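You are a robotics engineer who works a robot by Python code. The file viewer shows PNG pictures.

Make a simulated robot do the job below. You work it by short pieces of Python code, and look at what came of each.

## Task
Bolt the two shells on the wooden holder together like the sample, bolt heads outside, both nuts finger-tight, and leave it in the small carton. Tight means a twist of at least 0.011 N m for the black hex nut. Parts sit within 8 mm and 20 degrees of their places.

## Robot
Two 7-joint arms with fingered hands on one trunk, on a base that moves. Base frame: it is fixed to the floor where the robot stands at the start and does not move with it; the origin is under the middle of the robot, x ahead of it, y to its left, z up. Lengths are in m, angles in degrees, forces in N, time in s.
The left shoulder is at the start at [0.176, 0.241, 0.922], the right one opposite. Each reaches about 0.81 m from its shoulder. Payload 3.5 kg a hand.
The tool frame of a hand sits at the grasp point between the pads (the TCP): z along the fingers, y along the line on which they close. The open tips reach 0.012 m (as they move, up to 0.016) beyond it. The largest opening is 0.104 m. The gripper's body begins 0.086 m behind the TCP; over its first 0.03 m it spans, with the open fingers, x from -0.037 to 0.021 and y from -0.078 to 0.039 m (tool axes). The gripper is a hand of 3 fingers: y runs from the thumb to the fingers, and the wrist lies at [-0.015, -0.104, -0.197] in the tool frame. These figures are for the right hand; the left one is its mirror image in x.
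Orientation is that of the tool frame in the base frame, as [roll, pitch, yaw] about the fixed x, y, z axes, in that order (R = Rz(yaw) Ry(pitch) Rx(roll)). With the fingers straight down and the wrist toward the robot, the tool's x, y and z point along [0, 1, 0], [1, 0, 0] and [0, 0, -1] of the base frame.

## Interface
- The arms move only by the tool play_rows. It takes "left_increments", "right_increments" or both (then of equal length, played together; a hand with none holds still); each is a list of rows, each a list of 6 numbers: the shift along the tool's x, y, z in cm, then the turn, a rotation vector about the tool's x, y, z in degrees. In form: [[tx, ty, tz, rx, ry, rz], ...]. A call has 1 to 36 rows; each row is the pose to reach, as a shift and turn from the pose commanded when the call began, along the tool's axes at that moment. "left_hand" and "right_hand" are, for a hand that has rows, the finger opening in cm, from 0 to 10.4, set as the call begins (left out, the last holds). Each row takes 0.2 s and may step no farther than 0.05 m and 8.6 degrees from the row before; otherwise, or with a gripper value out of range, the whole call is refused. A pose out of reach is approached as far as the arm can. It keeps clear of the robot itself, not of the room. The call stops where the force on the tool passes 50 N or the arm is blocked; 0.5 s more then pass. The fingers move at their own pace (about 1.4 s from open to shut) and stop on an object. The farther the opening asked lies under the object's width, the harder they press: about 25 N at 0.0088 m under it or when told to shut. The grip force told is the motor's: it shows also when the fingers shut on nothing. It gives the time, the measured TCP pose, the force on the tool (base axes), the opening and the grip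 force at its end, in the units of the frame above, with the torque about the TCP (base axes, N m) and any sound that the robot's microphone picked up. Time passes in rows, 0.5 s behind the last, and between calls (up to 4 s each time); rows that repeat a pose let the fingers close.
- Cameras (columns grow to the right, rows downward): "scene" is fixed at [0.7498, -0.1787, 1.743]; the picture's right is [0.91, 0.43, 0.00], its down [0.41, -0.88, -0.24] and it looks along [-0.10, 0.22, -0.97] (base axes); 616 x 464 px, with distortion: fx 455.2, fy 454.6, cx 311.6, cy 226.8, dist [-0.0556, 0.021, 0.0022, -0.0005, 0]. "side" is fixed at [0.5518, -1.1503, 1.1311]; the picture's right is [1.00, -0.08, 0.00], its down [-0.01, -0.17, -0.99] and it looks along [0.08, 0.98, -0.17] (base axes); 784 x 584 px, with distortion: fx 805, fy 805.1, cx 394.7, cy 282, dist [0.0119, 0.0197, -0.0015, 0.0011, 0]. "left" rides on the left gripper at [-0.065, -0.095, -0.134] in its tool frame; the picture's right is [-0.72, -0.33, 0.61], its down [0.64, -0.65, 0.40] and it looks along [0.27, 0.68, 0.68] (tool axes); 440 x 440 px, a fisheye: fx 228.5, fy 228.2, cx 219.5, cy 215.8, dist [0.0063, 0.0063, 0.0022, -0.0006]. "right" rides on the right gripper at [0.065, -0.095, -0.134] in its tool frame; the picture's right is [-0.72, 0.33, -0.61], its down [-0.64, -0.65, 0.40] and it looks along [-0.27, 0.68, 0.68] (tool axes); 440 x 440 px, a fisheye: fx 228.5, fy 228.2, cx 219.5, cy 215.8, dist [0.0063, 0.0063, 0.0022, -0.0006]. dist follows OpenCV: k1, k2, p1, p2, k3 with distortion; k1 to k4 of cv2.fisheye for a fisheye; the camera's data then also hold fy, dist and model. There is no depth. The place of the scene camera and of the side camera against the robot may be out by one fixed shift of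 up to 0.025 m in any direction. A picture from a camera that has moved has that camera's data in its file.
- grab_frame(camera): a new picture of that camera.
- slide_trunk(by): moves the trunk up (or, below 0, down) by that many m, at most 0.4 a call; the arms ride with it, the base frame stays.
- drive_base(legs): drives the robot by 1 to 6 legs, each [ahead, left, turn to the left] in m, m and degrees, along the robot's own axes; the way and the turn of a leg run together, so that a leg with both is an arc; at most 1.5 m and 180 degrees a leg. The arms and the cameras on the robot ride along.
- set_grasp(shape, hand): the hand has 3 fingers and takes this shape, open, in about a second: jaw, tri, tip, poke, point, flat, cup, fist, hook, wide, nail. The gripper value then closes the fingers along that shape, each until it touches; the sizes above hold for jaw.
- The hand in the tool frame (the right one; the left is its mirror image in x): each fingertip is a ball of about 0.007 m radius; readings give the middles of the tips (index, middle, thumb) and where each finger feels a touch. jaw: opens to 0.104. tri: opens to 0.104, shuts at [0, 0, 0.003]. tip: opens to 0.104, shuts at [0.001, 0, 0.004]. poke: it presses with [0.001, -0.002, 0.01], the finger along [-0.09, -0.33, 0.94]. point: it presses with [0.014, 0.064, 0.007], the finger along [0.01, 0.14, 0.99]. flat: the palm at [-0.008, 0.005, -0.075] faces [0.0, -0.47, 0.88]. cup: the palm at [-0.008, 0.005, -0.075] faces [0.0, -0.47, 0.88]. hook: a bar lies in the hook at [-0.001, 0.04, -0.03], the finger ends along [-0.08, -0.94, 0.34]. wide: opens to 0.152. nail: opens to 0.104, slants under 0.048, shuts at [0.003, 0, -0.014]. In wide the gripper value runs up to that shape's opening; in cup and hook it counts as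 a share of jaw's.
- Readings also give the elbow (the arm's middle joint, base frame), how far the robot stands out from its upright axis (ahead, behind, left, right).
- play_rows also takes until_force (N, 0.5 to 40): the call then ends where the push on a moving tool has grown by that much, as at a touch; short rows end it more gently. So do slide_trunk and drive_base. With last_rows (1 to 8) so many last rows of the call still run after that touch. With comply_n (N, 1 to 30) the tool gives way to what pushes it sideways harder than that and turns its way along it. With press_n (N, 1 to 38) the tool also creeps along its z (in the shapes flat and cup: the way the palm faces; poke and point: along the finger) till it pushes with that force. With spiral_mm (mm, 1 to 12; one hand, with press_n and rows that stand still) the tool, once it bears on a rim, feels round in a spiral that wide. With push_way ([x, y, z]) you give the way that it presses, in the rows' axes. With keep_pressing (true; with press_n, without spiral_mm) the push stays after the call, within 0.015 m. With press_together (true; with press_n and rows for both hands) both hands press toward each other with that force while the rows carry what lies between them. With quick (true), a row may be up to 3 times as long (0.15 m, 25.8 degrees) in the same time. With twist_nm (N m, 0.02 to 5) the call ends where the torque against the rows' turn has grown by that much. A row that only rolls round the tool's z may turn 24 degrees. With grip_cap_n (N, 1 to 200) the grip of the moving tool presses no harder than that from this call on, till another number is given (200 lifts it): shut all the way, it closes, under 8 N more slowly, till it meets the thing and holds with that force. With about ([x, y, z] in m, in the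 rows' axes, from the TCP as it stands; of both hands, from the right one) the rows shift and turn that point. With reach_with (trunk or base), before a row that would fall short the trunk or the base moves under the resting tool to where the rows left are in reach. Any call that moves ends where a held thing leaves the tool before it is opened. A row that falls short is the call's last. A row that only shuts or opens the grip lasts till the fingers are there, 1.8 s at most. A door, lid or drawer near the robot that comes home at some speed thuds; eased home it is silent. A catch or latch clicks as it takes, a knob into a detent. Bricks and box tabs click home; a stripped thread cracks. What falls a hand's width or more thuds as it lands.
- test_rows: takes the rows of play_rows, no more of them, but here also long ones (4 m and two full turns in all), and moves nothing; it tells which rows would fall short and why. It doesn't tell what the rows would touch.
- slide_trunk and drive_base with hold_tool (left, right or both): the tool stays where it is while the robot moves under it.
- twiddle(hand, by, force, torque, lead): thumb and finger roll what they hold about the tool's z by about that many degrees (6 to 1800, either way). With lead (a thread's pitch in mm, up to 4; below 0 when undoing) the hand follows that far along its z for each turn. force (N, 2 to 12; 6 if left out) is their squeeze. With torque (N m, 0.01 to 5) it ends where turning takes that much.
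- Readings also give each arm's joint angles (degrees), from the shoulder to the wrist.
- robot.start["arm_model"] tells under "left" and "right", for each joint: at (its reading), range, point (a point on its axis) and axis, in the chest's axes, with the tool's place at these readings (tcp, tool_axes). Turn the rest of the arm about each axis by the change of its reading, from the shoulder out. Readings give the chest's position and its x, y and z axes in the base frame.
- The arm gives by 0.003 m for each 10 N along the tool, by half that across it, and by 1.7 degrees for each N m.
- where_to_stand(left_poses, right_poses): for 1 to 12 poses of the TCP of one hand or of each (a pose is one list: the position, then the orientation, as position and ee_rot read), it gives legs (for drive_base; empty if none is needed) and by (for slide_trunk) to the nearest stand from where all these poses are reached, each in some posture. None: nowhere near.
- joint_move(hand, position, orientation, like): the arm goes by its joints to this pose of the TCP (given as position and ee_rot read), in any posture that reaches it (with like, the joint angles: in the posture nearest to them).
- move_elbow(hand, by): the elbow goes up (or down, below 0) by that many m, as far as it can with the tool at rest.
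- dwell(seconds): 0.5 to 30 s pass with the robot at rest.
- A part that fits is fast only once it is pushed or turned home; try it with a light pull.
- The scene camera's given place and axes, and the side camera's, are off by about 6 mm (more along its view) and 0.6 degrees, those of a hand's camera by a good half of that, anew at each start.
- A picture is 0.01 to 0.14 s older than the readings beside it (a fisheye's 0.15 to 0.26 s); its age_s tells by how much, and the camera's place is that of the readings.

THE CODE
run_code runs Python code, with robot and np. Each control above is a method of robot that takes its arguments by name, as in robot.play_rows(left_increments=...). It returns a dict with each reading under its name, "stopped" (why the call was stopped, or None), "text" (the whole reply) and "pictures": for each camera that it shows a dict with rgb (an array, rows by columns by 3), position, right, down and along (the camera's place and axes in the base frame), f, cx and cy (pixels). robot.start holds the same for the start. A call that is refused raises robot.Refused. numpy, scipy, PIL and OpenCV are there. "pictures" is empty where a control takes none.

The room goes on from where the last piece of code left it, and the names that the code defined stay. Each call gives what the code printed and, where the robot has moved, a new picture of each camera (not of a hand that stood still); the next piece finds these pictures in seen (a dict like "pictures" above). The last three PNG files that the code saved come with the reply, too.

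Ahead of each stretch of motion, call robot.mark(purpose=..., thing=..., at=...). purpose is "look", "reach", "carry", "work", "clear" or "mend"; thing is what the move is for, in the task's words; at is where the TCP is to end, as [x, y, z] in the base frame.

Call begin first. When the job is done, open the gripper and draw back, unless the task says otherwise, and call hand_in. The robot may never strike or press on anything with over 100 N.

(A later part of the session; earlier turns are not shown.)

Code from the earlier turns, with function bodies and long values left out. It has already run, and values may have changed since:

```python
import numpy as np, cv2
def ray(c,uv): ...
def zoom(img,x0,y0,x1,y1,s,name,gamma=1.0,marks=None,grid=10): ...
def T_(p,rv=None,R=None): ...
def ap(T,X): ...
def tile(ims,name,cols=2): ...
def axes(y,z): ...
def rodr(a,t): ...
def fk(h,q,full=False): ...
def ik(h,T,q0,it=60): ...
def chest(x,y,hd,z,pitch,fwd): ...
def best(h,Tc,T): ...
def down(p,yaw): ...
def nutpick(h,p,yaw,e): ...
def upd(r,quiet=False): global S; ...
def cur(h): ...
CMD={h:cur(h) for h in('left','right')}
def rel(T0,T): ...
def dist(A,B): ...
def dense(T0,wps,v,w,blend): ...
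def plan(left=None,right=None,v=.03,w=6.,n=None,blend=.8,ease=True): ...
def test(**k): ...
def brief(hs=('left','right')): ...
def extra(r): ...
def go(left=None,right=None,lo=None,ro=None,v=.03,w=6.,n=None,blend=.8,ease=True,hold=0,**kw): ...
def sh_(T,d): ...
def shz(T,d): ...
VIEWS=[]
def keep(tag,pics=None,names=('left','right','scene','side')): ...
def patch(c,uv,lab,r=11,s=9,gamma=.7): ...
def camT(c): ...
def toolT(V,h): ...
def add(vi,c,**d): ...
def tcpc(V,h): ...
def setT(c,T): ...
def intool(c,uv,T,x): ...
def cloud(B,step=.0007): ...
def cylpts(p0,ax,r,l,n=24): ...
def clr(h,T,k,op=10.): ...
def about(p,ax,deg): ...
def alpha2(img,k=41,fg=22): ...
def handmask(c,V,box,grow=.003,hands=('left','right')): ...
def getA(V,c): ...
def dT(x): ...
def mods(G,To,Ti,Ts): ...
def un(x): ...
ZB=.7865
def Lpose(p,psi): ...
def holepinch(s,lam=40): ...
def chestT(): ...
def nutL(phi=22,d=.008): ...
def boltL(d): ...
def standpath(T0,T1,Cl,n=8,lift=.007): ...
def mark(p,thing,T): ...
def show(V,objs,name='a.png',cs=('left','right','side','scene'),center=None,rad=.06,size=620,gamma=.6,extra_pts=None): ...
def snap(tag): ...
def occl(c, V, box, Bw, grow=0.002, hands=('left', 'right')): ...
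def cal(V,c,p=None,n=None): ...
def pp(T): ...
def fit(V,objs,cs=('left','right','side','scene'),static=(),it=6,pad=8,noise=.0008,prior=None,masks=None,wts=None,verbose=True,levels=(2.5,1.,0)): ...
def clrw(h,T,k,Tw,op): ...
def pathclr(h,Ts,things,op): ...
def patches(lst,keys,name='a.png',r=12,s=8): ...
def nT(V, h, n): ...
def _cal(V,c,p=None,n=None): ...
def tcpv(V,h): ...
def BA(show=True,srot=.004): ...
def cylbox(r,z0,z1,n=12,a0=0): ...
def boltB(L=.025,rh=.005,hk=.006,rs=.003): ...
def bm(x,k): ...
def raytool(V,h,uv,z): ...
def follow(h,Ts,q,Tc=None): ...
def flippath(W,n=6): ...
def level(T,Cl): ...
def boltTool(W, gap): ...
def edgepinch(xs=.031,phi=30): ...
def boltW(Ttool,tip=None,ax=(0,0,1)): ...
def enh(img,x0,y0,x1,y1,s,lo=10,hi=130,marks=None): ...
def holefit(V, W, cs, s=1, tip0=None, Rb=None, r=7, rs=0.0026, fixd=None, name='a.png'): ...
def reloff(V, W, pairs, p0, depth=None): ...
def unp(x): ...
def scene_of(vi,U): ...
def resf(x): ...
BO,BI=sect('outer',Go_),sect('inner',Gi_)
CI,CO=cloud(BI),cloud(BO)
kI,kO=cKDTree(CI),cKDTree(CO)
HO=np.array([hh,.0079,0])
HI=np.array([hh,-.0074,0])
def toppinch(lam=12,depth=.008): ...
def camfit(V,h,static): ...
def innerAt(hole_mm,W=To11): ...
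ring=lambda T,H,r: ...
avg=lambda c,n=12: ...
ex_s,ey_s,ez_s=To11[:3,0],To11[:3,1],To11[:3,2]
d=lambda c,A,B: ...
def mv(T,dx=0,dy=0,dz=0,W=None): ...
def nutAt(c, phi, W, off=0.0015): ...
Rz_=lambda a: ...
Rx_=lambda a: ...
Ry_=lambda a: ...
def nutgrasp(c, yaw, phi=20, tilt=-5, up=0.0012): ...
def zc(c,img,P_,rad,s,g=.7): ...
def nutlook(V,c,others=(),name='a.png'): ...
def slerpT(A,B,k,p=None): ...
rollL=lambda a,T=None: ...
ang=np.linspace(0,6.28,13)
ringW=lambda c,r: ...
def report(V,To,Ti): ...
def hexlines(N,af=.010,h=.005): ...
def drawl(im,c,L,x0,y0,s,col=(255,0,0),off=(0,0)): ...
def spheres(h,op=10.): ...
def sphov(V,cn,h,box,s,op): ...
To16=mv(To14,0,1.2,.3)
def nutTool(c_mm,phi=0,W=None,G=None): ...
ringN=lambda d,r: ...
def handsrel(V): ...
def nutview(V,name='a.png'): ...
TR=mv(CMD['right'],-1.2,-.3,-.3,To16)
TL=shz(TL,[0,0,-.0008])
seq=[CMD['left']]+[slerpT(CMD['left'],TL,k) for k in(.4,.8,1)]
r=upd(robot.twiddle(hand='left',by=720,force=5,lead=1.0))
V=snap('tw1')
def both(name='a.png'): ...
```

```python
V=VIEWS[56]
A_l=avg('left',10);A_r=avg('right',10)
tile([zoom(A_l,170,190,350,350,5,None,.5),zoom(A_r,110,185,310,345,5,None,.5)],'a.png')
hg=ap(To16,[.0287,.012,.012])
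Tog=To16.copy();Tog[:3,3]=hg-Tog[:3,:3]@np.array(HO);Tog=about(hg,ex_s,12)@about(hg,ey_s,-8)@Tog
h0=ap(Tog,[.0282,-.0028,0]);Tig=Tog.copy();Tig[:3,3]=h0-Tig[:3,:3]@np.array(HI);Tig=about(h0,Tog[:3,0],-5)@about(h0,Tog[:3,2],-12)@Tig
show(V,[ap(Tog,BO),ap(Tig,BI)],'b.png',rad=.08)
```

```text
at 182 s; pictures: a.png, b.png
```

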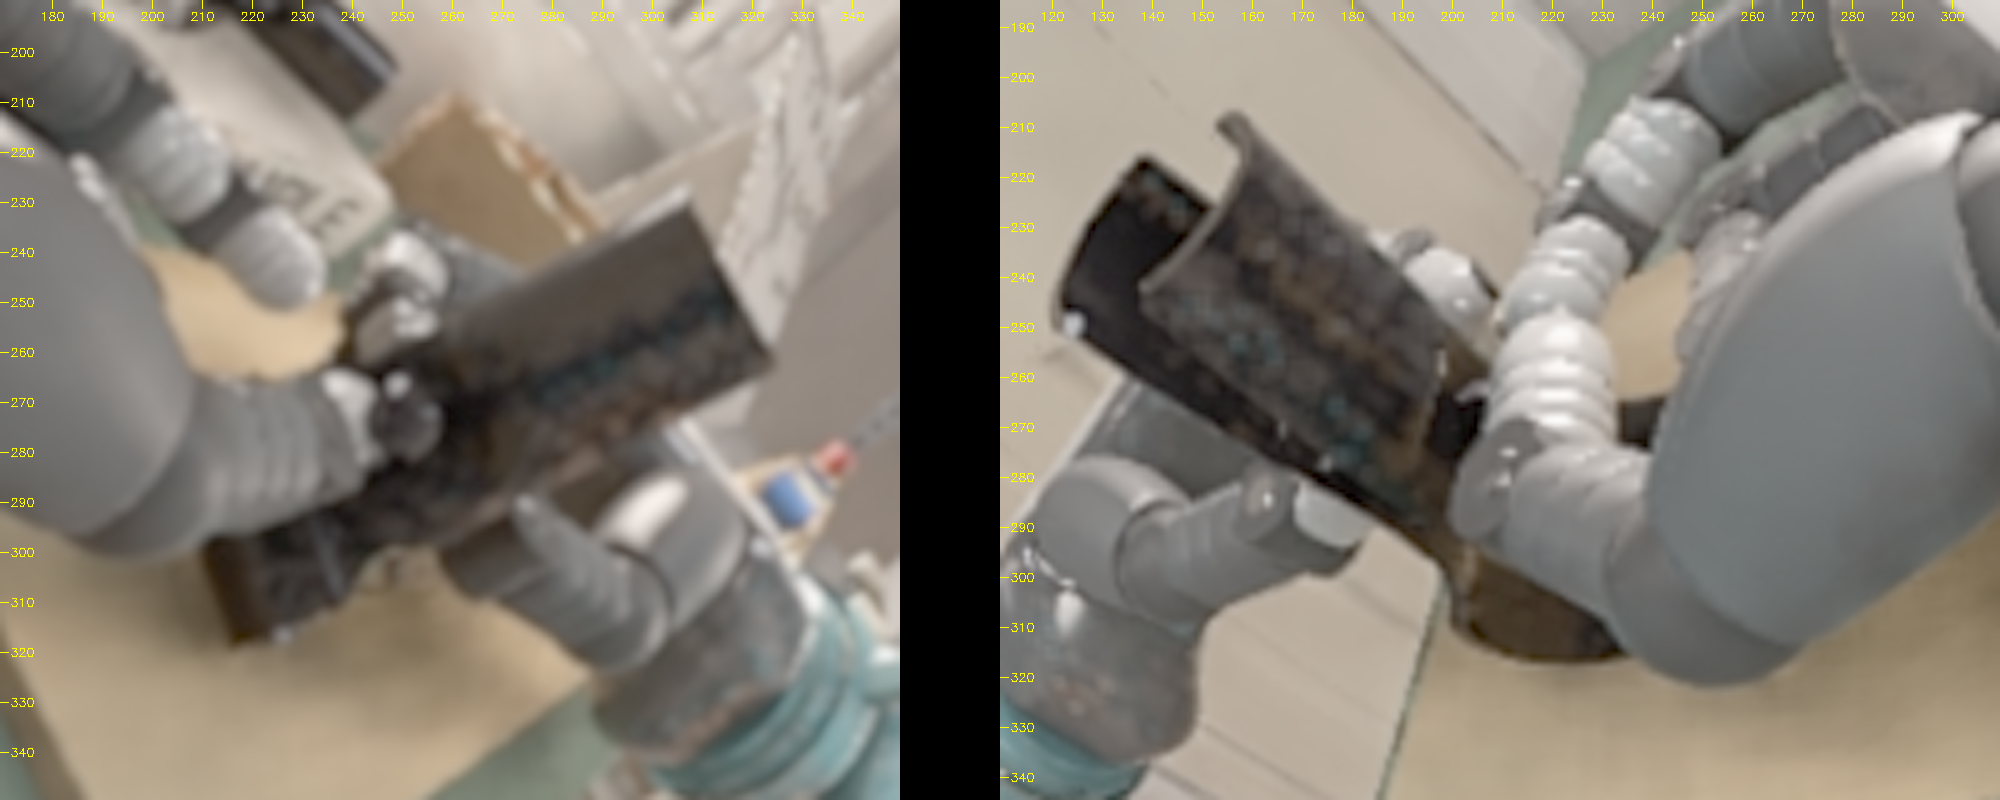

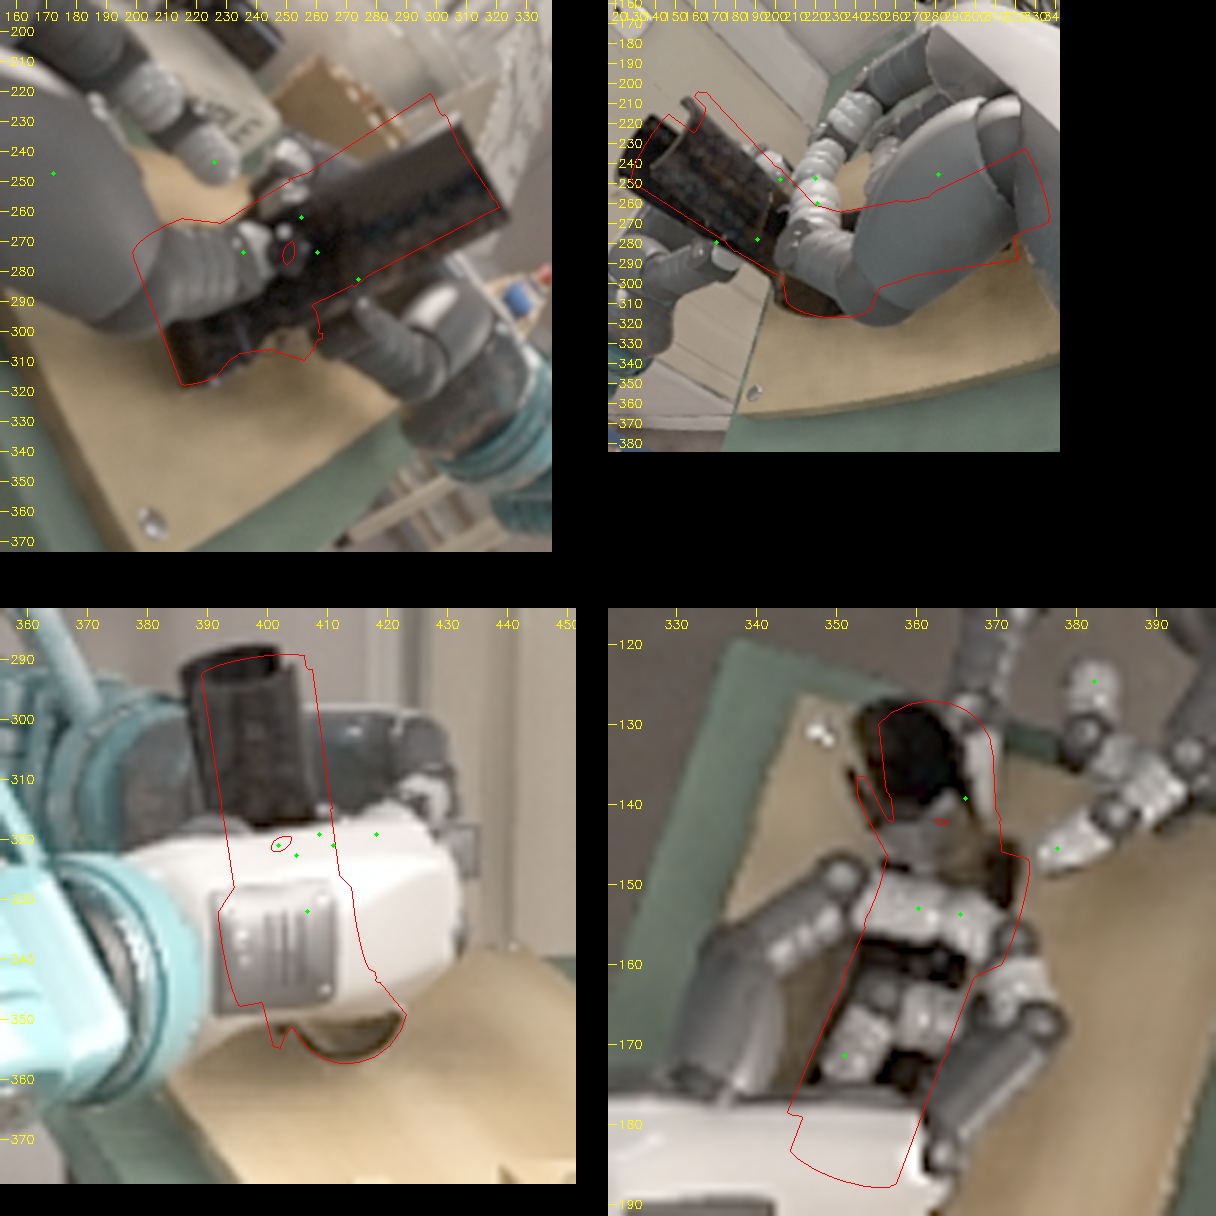

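```python
hg=ap(To16,[.0287,.011,.016])
Tog=To16.copy();Tog[:3,3]=hg-Tog[:3,:3]@np.array(HO);Tog=about(hg,ex_s,16)@about(hg,ey_s,-9)@Tog
h0=ap(Tog,[.0282,-.0028,0]);Tig=Tog.copy();Tig[:3,3]=h0-Tig[:3,:3]@np.array(HI);Tig=about(h0,Tog[:3,0],-5)@about(h0,Tog[:3,2],-12)@Tig
To17,Ti19=fit(V,[(BO,Tog),(BI,Tig)],prior=[.02]*12)
report(V,To17,Ti19);show(V,[ap(To17,BO),ap(Ti19,BI)],'b.png',rad=.08)
print('lowest',(ap(To17,CO)[:,2].min()-ZB)*1000,(ap(Ti19,CI)[:,2].min()-ZB)*1000)
cL=cal(V,'left');cR=cal(V,'right')
for c,uv,ys in((cL,(250.5,274),(14,17,20,23)),(cR,(208,271),(-4,-6,-8))):
    o,d=ray(c,uv);Wi=np.linalg.inv(To17);o=ap(Wi,o);d=Wi[:3,:3]@d
    print([((o+d*(y/1000-o[1])/d[1])*1000).round(1).tolist() for y in ys])
```

```text
fit 200.9 moved [ 2.4  2.6 -0.  -3.4 -2.7 -3.9  4.2 -7.2  2.7 -4.5  0.1 11.1] cam offs [ 0.3  0.   2.2 -0.4  0.1 -1.1]
inner rel [-0.4 -0.6  0.2 -6.1  3.3  5.4] hole [ 25.  -10.8   1.2] outer vs To14 [  0.39   0.93   0.99  12.35 -11.33  -6.36]
left tips in outer [[18.5, 10.4, -33.4], [20.1, 17.4, -5.4]] in inner [[26.3, 17.8, -32.4], [26.7, 21.6, -3.7]]
right tips in outer [[25.3, -17.5, -15.2], [25.4, -19.0, -4.0]] in inner [[29.4, -12.4, -17.0], [28.7, -15.0, -6.0]]
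tip [ 23.6 -12.9 -14.1] nut [ 23.8 -13.8  -9.8]
lowest -2.3664779077885445 16.29492681175293
[[29.6, 14.0, -1.3], [30.5, 17.0, -0.6], [31.4, 20.0, 0.1], [32.2, 23.0, 0.8]]
[[21.1, -4.0, -2.2], [23.3, -6.0, -0.6], [25.4, -8.0, 1.1]]
at 182 s; pictures: b.png
```

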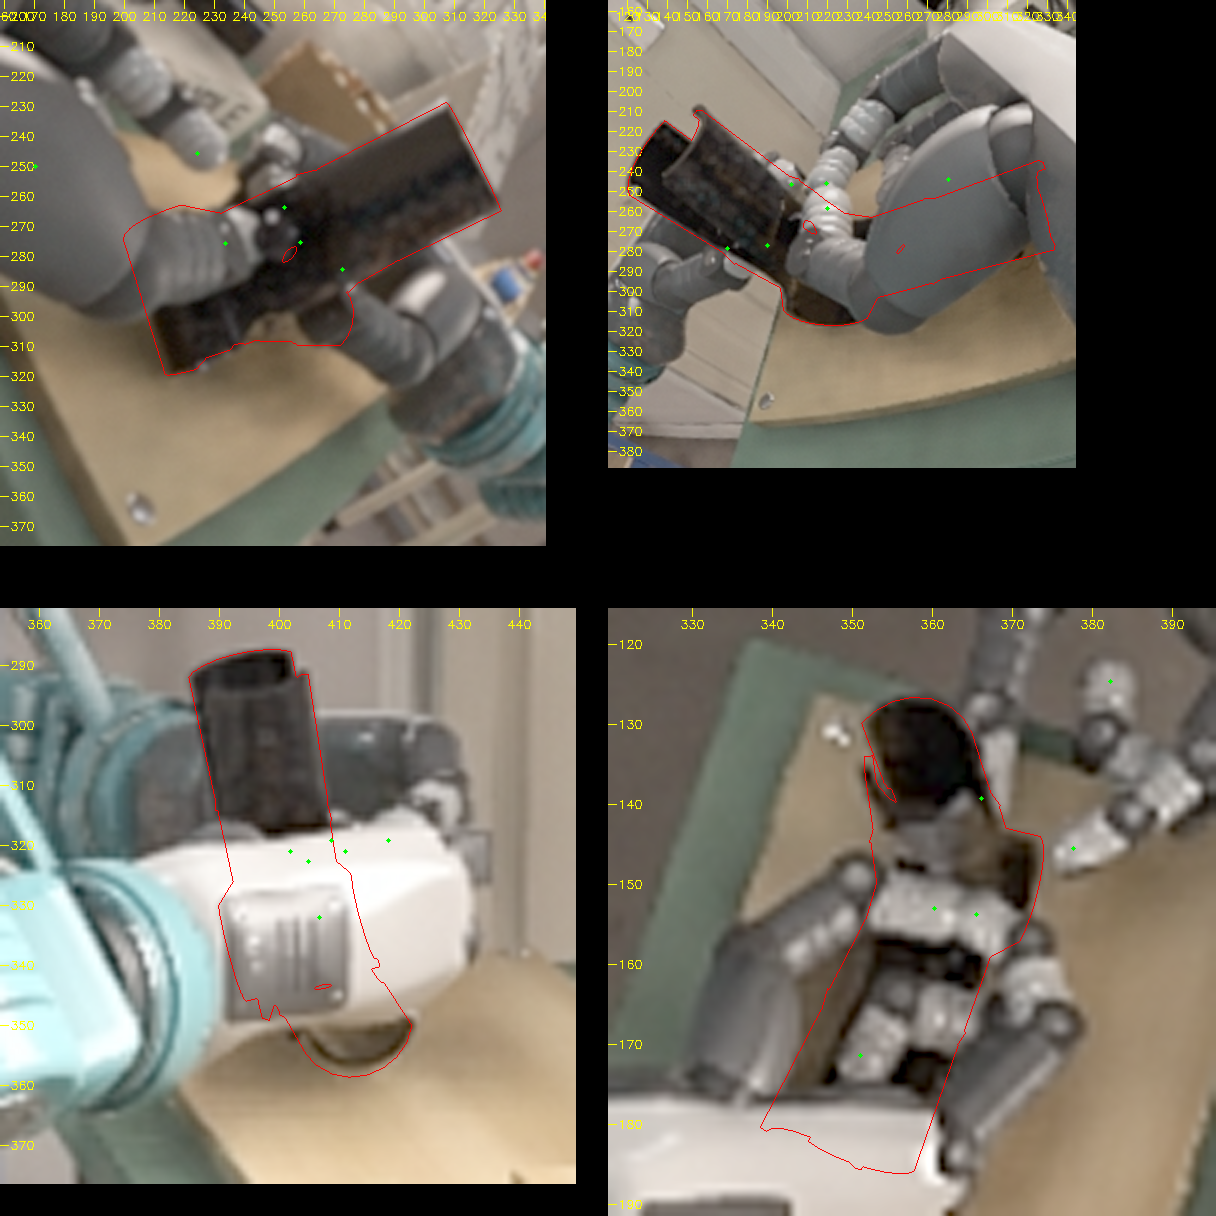

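```python
CMD['left']=cur('left');Lq=CMD['left'].copy();Rq=CMD['right'].copy()
ls=[mv(Lq,*d,To16) for d in [(-1,0,-.5),(-3,0,-2),(-5,.5,-4),(-7,1.5,-6),(-8.5,4,-8),(-8.5,10,-8),(-6,17,-6),(-2,22,-3),(1,24,0)]]
rs=[mv(Rq,*d,To16) for d in [(0,0,0),(0,-1,0),(0,-2,0),(0,-3.5,0),(0,-5,0),(.5,-8,0),(1,-11,0),(2,-13,0),(2,-14,0)]]
mark('mend','shells',ls[-1])
r=upd(robot.play_rows(left_increments=[rel(Lq,T) for T in ls+ls[-1:]],right_increments=[rel(Rq,T) for T in rs+rs[-1:]],right_hand=2.0),True);CMD['left']=ls[-1];CMD['right']=rs[-1];print(r['stopped']);extra(r);brief()
V=snap('set back')
A_l=avg('left',10);A_r=avg('right',10)
tile([zoom(A_l,190,200,340,340,6,None,.5),zoom(A_r,110,185,290,325,6,None,.5)],'a.png')
tile([zoom(avg('scene',6),335,115,400,190,10,None,.55),zoom(avg('side',6),370,280,450,365,9,None,.55)],'b.png')
```

```text
None
  + left joints allow a turn about the tool's z of : [90.0, -190.0]
  + right joints allow a turn about the tool's z of : [0.0, 0.0]
left pos [0.685, 0.2605, 0.8352] rot [92.4, 88.1, -4.2] F [0.6, -0.1, -0.1] M [-0.02, -0.01, -0.03] open 0.0148 grip 0.1 
   tips [[-0.0003, 0.0133, 0.0041], [0.0092, -0.0027, -0.0473], [0.0001, -0.0163, 0.0034]] q [-5.0, 24.0, 4.6, 97.0, 121.8, -49.5, -11.6] err(tool mm,deg) [-2.5 -0.1 -0.2 -0.   0.  -0. ]
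right pos [0.6757, 0.2009, 0.8297] rot [179.7, -84.6, 84.9] F [-0.3, -0.8, -0.4] M [0.01, -0.03, 0.04] open 0.0213 grip 0.1 
   tips [[0.003, 0.017, -0.0136], [-0.009, -0.0043, -0.0479], [0.0028, -0.0182, -0.0149]] q [29.7, 15.8, -60.6, 90.8, 75.3, -2.5, 36.0] err(tool mm,deg) [-0.4  0.2 -0.5 -0.1  0.2  0.1]
set back 57 left cam-cmd [-1.   2.2  1.8] read-cmd [-0.1  0.2  2.4] rot [-0.  0.  0.]
set back 57 right cam-cmd [-0.1 -0.6 -0.3] read-cmd [ 0.1 -0.5 -0.3] rot [-0.1  0.2  0.1]
at 184 s; pictures: scene, right, left, side, b.png
```

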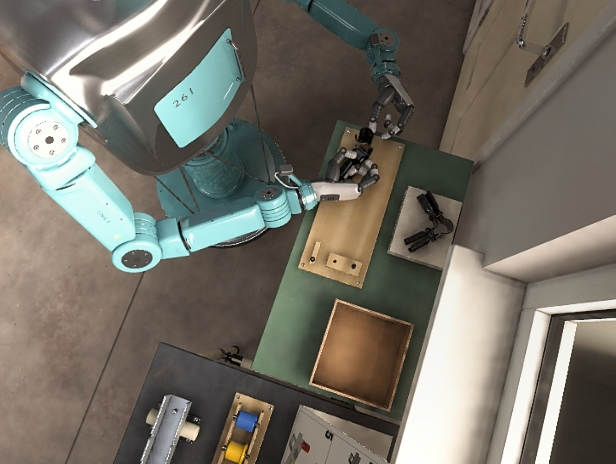

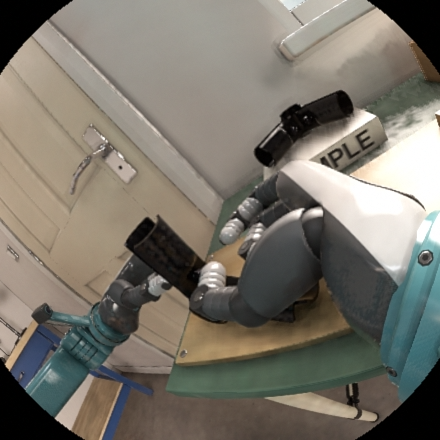

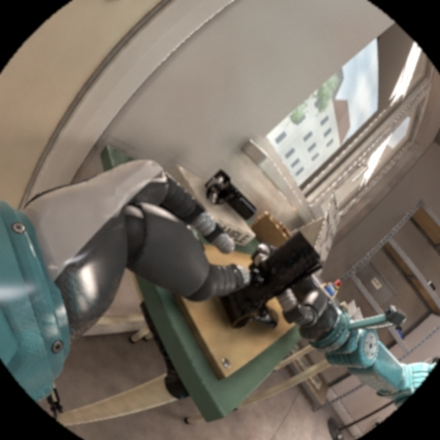

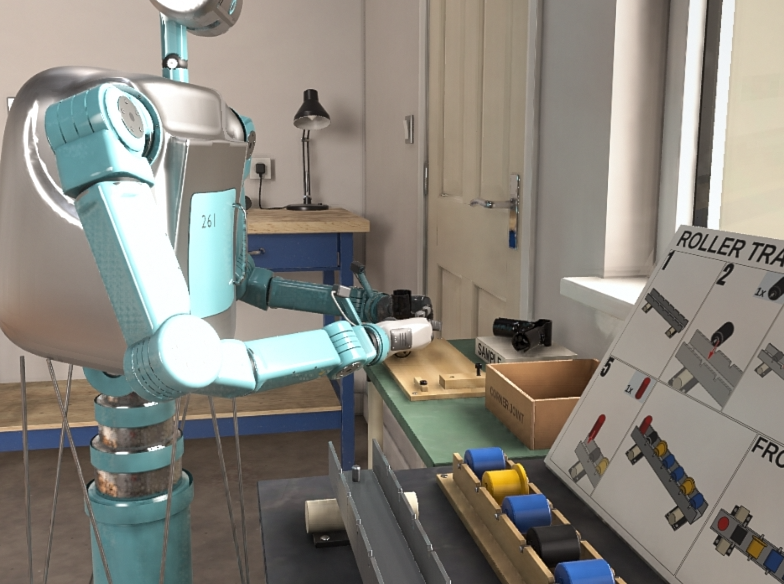

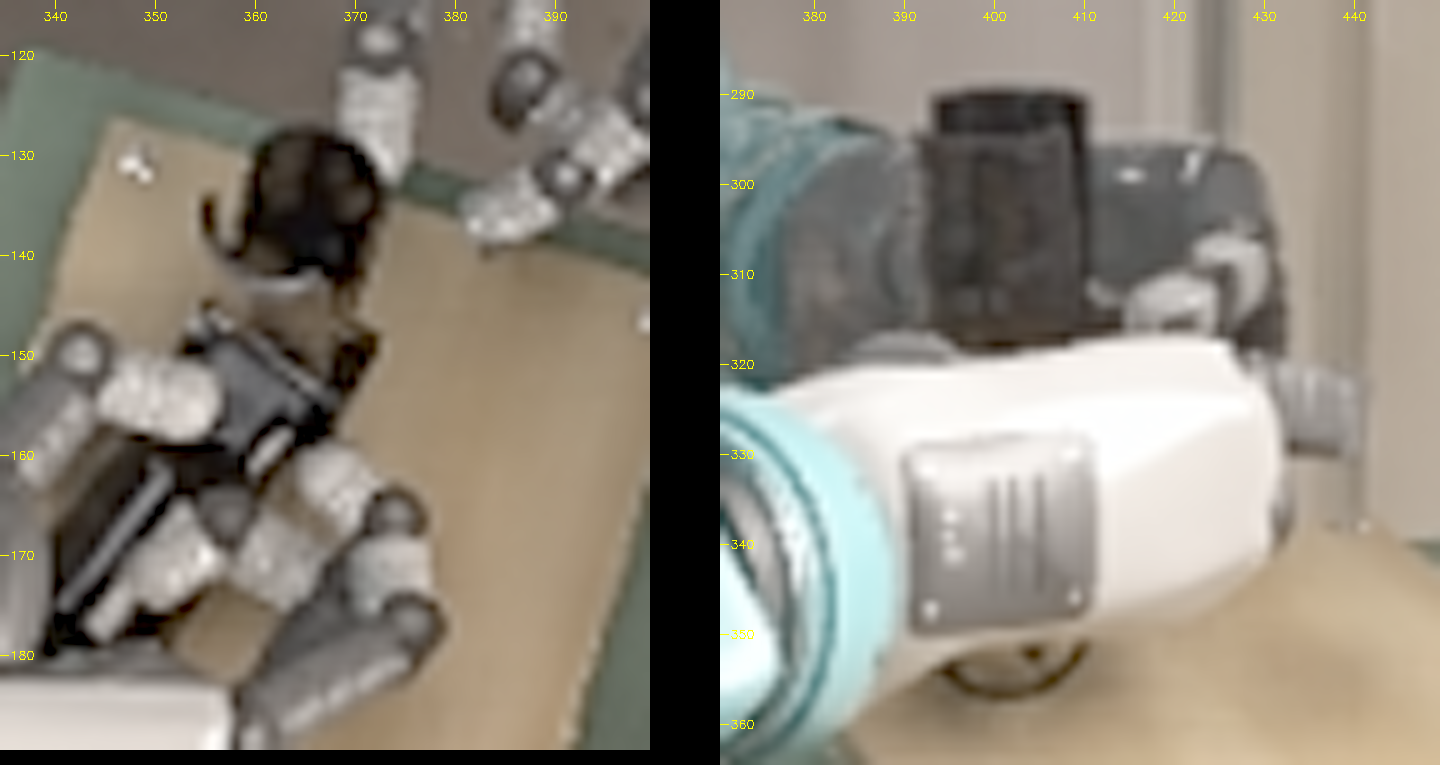

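```python
V=VIEWS[57]
Tog=mv(To16,0,5,12.5,To16)
h0=ap(Tog,[.0255,-.0028,0]);Tig=Tog.copy();Tig[:3,3]=h0-Tig[:3,:3]@np.array(HI);Tig=about(h0,Tog[:3,0],-6)@about(h0,Tog[:3,2],-10)@Tig
To17,Ti19=fit(V,[(BO,Tog),(BI,Tig)],prior=[3,.02,.02,.02,3,3]+[.02]*6)
report(V,To17,Ti19);show(V,[ap(To17,BO),ap(Ti19,BI)],'b.png',rad=.08)
tile([enh(A_l,232,250,282,300,16,3,110),enh(A_r,180,245,230,295,16,3,110)],'a.png')
```

```text
fit 258.0 moved [ 0.   0.2 -1.  -0.2  0.  -0.  -0.7 -0.3  0.6  1.  -0.6  0.5] cam offs [ 0.8 -0.4 -0.4 -0.4  0.8 -0.2]
inner rel [-0.2  0.9  0.1 -4.6 -1.3 -9.3] hole [24.6 -3.   2.1] outer vs To14 [ 0.    0.64  1.18 -0.27  0.   -0.02]
left tips in outer [[30.6, 41.5, -26.5], [29.4, 41.7, 3.1]] in inner [[26.6, 39.6, -24.9], [26.2, 37.3, 4.6]]
right tips in outer [[30.1, -28.5, -28.8], [30.2, -31.1, 6.3]] in inner [[37.3, -29.2, -33.0], [38.8, -34.5, 1.8]]
tip [ 30.3  14.4 -14.1] nut [ 29.8 -25.4 -10.2]
at 184 s; pictures: b.png, a.png
```

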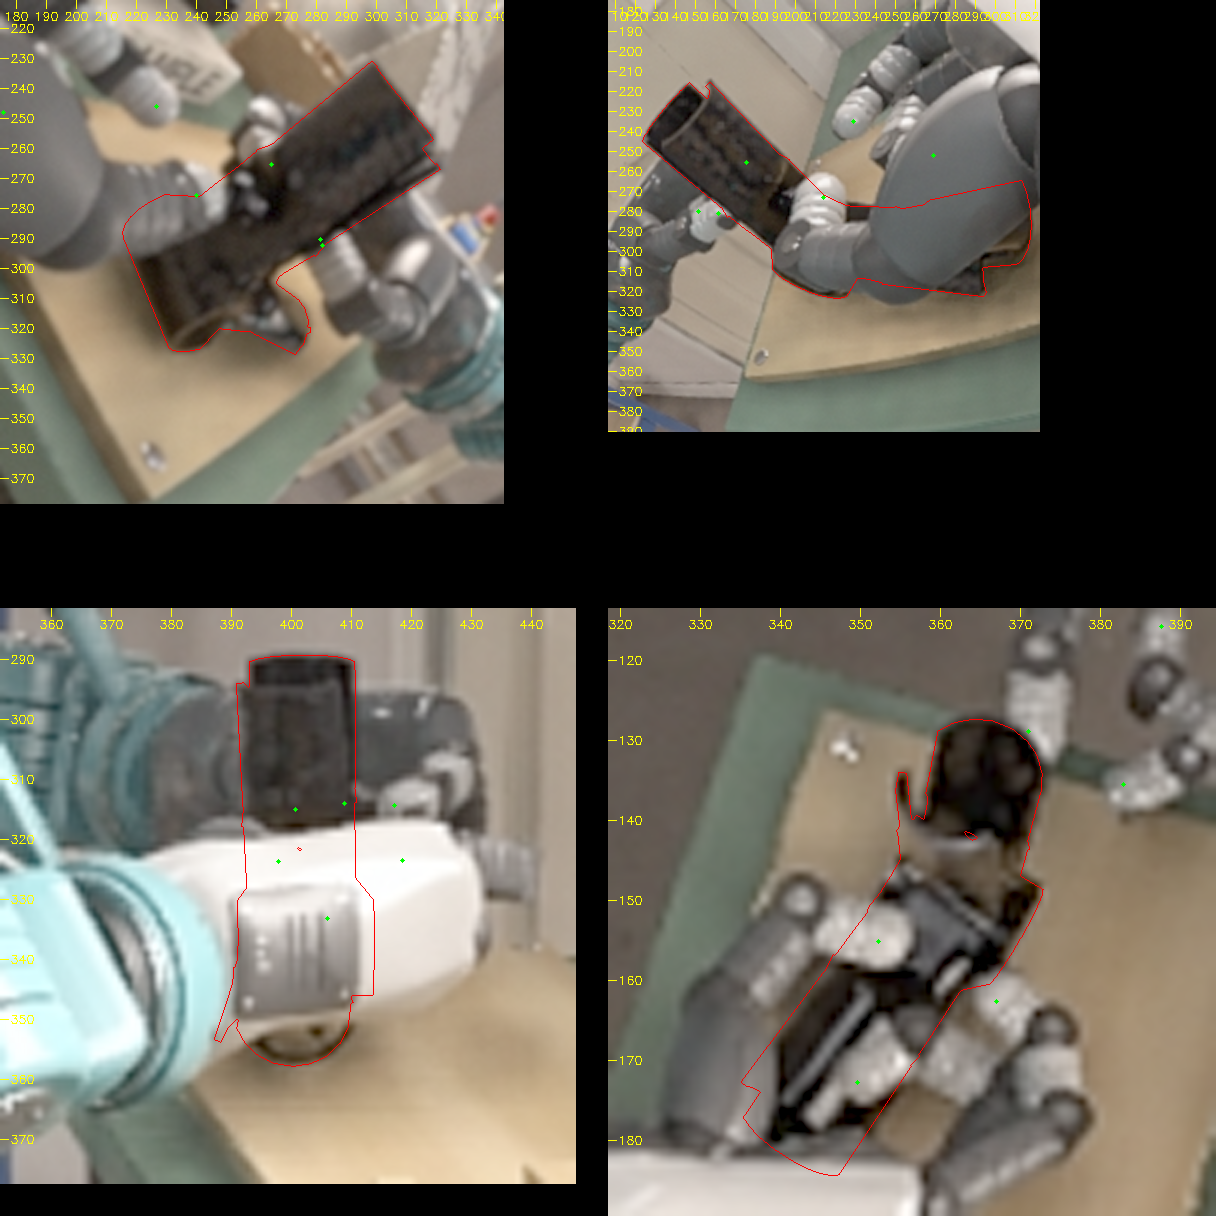

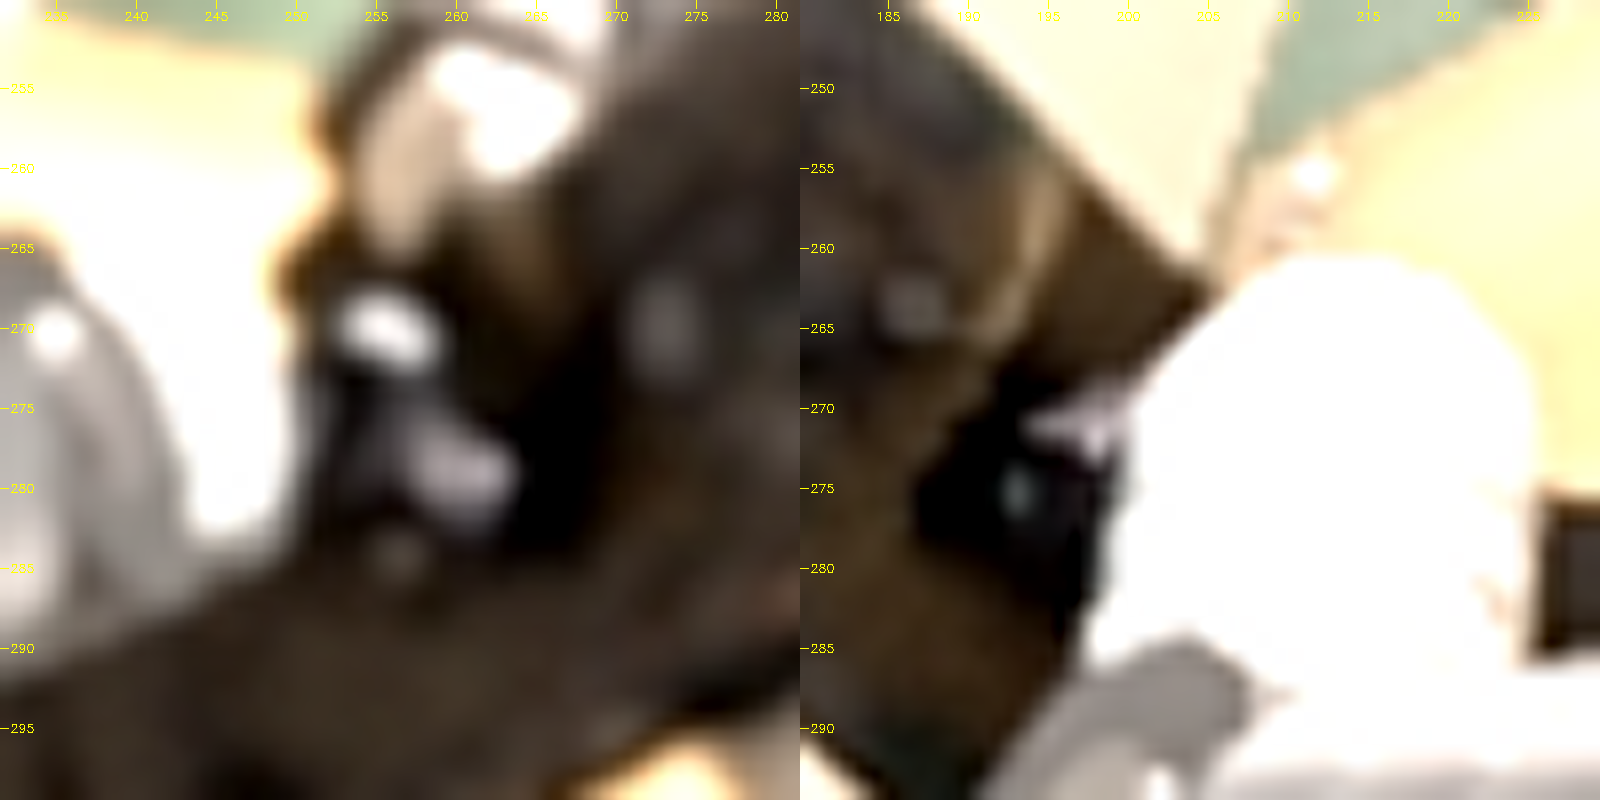

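```python
cL=cal(V,'left');cR=cal(V,'right')
def rayW(c,uv,W,ys):
    o,d=ray(c,uv);Wi=np.linalg.inv(W);o=ap(Wi,o);d=Wi[:3,:3]@d
    return [((o+d*(y/1000-o[1])/d[1])*1000).round(1).tolist() for y in ys]
print('head top',rayW(cL,(256,277),To17,(15,18,21,24)));print('nut',rayW(cR,(200,278),To17,(-5,-7,-9,-11)))
def boltframe(W,hx,hz,tilt,yaw,g):
    # z from the head to the tip; origin under the head; the axis passes (hx,7.9,hz)
    t,y=np.radians([tilt,yaw]);z=np.array([-np.sin(t),-np.cos(t)*np.cos(y),np.cos(t)*np.sin(y)])
    p=np.array([hx,7.9,hz])/1000-z*(g+1)/1000;return W@T_(p,R=axes([0,0,-1],z))
def boltlines(B,L=None):
    c=lambda r,z:ap(B,np.c_[r*np.cos(ang),r*np.sin(ang),0*ang+z]);o=[c(.005,0),c(.005,-.006),c(.003,.025)]
    if L:o+=hexlines(B@T_([0,0,L/1000+.0025],R=np.eye(3)))
    return o
ims=[]
for g,tilt in((4,10),(7,10)):
    B=boltframe(To17,27.7,0,tilt,0,g)
    ims+=[drawl(enh(A_l,237,255,277,295,16,3,110),cL,boltlines(B)[:2],237,255,16),drawl(enh(A_r,180,255,220,295,16,3,110),cR,boltlines(B,24)[2:],180,255,16)]
tile(ims,'a.png')
```

```text
head top [[30.7, 15.0, -1.5], [31.8, 18.0, 0.1], [32.8, 21.0, 1.7], [33.9, 24.0, 3.3]]
nut [[22.9, -5.0, 0.9], [24.0, -7.0, 1.9], [25.2, -9.0, 3.0], [26.3, -11.0, 4.1]]
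at 184 s; pictures: a.png
```

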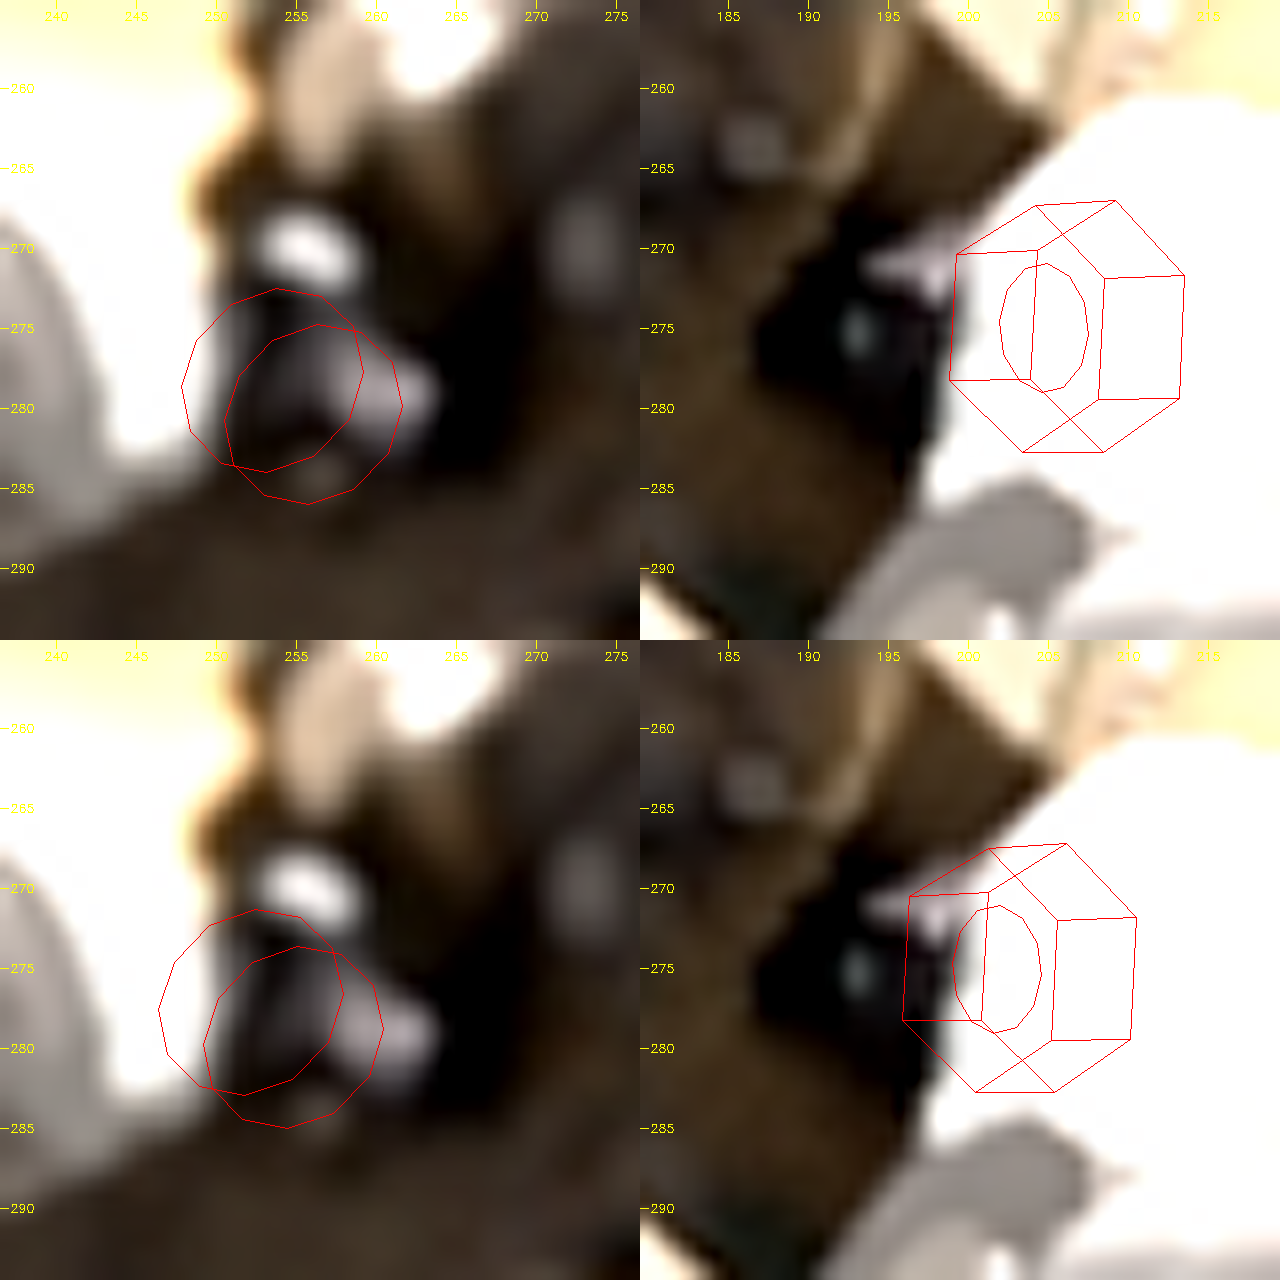

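```python
V6=VIEWS[56]
hg=ap(To16,[.0287,.011,.016])
Tog=To16.copy();Tog[:3,3]=hg-Tog[:3,:3]@np.array(HO);Tog=about(hg,ex_s,16)@about(hg,ey_s,-9)@Tog
h0=ap(Tog,[.0282,-.0028,0]);Tig=Tog.copy();Tig[:3,3]=h0-Tig[:3,:3]@np.array(HI);Tig=about(h0,Tog[:3,0],-5)@about(h0,Tog[:3,2],-12)@Tig
a6,b6=fit(V6,[(BO,Tog),(BI,Tig)],prior=[.02]*12)
Tt=np.linalg.inv(tcpv(V6,'left'))
print('outer hole in left tool',(ap(Tt,ap(a6,HO))*1000).round(1),'normal',(Tt[:3,:3]@a6[:3,1]).round(2))
for z in (2,5,8,11,14):print(z,raytool(V6,'left',(250.5,274),z))
print('V55 head',[raytool(VIEWS[55],'left',(232,259),z).tolist() for z in (0,3,6)])
tile([enh(VIEWS[55]['left']['rgb'],217,243,257,283,16,3,110),enh(V6['left']['rgb'],231,254,271,294,16,3,110),enh(A_l,237,257,277,297,16,3,110)],'a.png',3)
print([k for k,v in enumerate(VIEWS)][-1],[ (k,VIEWS[k]['tag']) for k in range(0,14)])
```

```text
fit 200.9 moved [ 2.4  2.6 -0.  -3.4 -2.7 -3.9  4.2 -7.2  2.7 -4.5  0.1 11.1] cam offs [ 0.3  0.   2.2 -0.4  0.1 -1.1]
outer hole in left tool [ -4.7 -18.4  14.1] normal [-0.1  -0.21 -0.97]
2 [ -8.7 -21.8   2. ]
5 [ -7.5 -20.2   5. ]
8 [ -6.4 -18.6   8. ]
11 [ -5.2 -17.   11. ]
14 [ -4.1 -15.4  14. ]
V55 head [[-1.7, -3.2, 0.0], [-0.3, -1.2, 3.0], [1.0, 0.9, 6.0]]
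57 [(0, 'start'), (1, 'stand A'), (2, 'hover'), (3, 'at inner'), (4, 'inner gripped'), (5, 'inner gripped 2'), (6, 'inner gripped 3'), (7, 'inner up'), (8, 'inner down'), (9, 'at outer'), (10, 'outer gripped'), (11, 'outer up'), (12, 'outer down'), (13, 'at bolt')]
at 184 s; pictures: a.png
```

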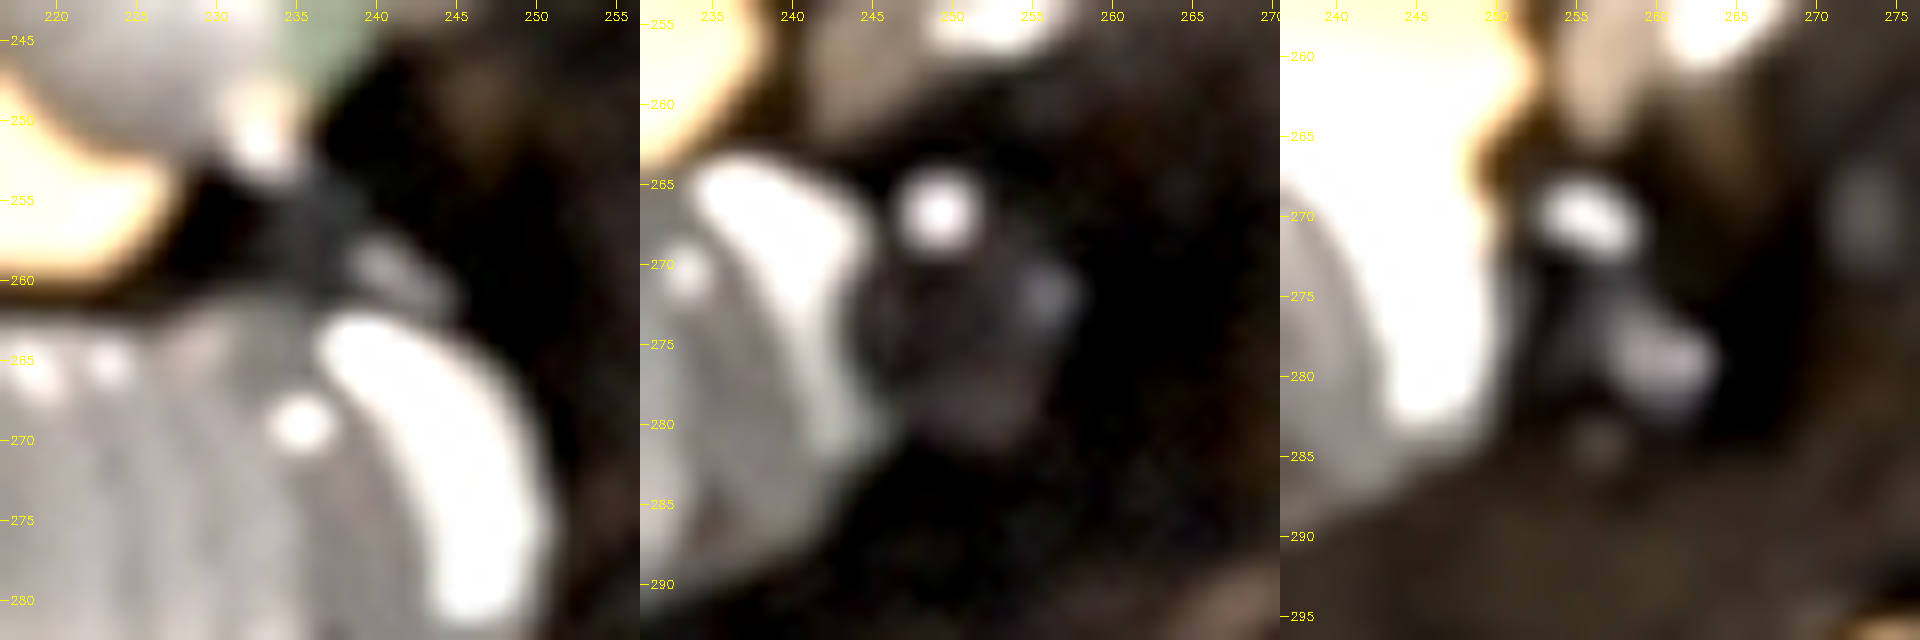

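```python
RL=To17[:3,:3]@axes([0,0,-1],[0,-1,0])
def leftAt(c_mm,W=None,z=.0035):
    W=To17 if W is None else W;R=W[:3,:3]@axes([0,0,-1],[0,-1,0]);return T_(ap(W,np.array(c_mm)/1000)-R@np.array([0,-.0008,z]),R=R)
# make up for the offset between the commanded and the true pose seen in the last picture
dl=tcpv(V,'left')[:3,3]-CMD['left'][:3,3];dr=tcpv(V,'right')[:3,3]-CMD['right'][:3,3];print(dl*1000,dr*1000)
CMD['left']=sh_(CMD['left'],dl*.7);CMD['right']=sh_(CMD['right'],dr*.7)
TL=leftAt([31,29,-1]);TR=nutTool([27.5,-23,1],6,To17)
print(clrw('right',TR,kI,Ti19,22),clr('right',TR,kO,22)[1]-ZB*1000,rel(CMD['right'],TR))
mark('reach','bolt 1',leftAt([31,20,-1]))
r=go(left=[TL],right=[TR],n=4,hold=1,lo=1.9,ro=2.4)
V=snap('before head')
To18,Ti20=fit(V,[(BO,To17),(BI,Ti19)],prior=[3,.05,.05,.05,3,3]+[.05]*6)
report(V,To18,Ti20)
A_l=avg('left',12);A_r=avg('right',12)
tile([enh(A_l,220,240,270,290,16,3,110),enh(A_r,180,240,230,290,16,3,110)],'a.png')
```

```text
[-0.20975136  1.78427589  1.36036536] [-0.45885666  0.19482109 -0.48650675]
6.3 15.900029882449644 [-0.21753712000583958, -1.122204186724296, 0.30842250306186425, -0.2698199814319247, 0.023999409525991364, 0.03223536438261102]
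t 185.1
  + left joints allow a turn about the tool's z of : [100.0, -190.0]
  + right joints allow a turn about the tool's z of : [0.0, 0.0]
left pos [0.6704, 0.2486, 0.8346] rot [110.5, 89.6, 13.3] F [0.3, 0.5, -0.5] M [0.0, -0.01, -0.02] open 0.0182 grip 0.0 
   tips [[-0.0009, 0.0156, 0.0038], [0.0092, -0.0027, -0.0473], [0.0004, -0.0182, 0.0026]] q [-7.3, 24.8, 2.6, 100.4, 121.3, -46.6, -9.9] err(tool mm,deg) [ 0.4 -1.3  2.4 -0.3 -0.2  0. ]
right pos [0.6651, 0.2072, 0.8268] rot [179.7, -84.6, 84.9] F [-0.5, -0.1, -1.0] M [0.01, 0.0, 0.01] open 0.0239 grip 0.1 
   tips [[0.0032, 0.019, -0.013], [-0.009, -0.0043, -0.0479], [0.0034, -0.02, -0.0152]] q [26.7, 15.0, -58.7, 91.8, 73.0, -3.7, 35.4] err(tool mm,deg) [-0.2  0.6  1.9  0.1  0.2  0.1]
before head 58 left cam-cmd [-0.5 -0.8 -0.7] read-cmd [-1.5 -2.2 -0.4] rot [-0.4 -0.3  0. ]
before head 58 right cam-cmd [0.7 0.8 0.9] read-cmd [ 0.7  1.8 -0.4] rot [0.1 0.3 0.1]
fit 284.1 moved [ 0.   0.7  0.2  1.4  0.  -0.   0.5  3.1  0.8 -3.  -1.4 -1.3] cam offs [ 1.2 -0.1  0.5 -1.4 -0.1 -1.7]
inner rel [ -0.1   1.1  -0.2  -9.8  -2.8 -10.7] hole [26.  -0.9  1.3] outer vs To14 [ 0.    0.71  1.23  1.38  0.01 -0.03]
left tips in outer [[31.7, 26.8, -19.6], [30.4, 28.7, 14.2]] in inner [[28.0, 23.9, -15.9], [28.6, 20.0, 17.7]]
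right tips in outer [[27.0, -26.1, -18.7], [27.7, -28.6, 20.3]] in inner [[33.0, -28.3, -24.0], [36.6, -37.0, 13.9]]
tip [31.2 -0.1 -3.8] nut [ 26.6 -23.1   1.8]
at 185 s; pictures: scene, right, left, side, a.png
```

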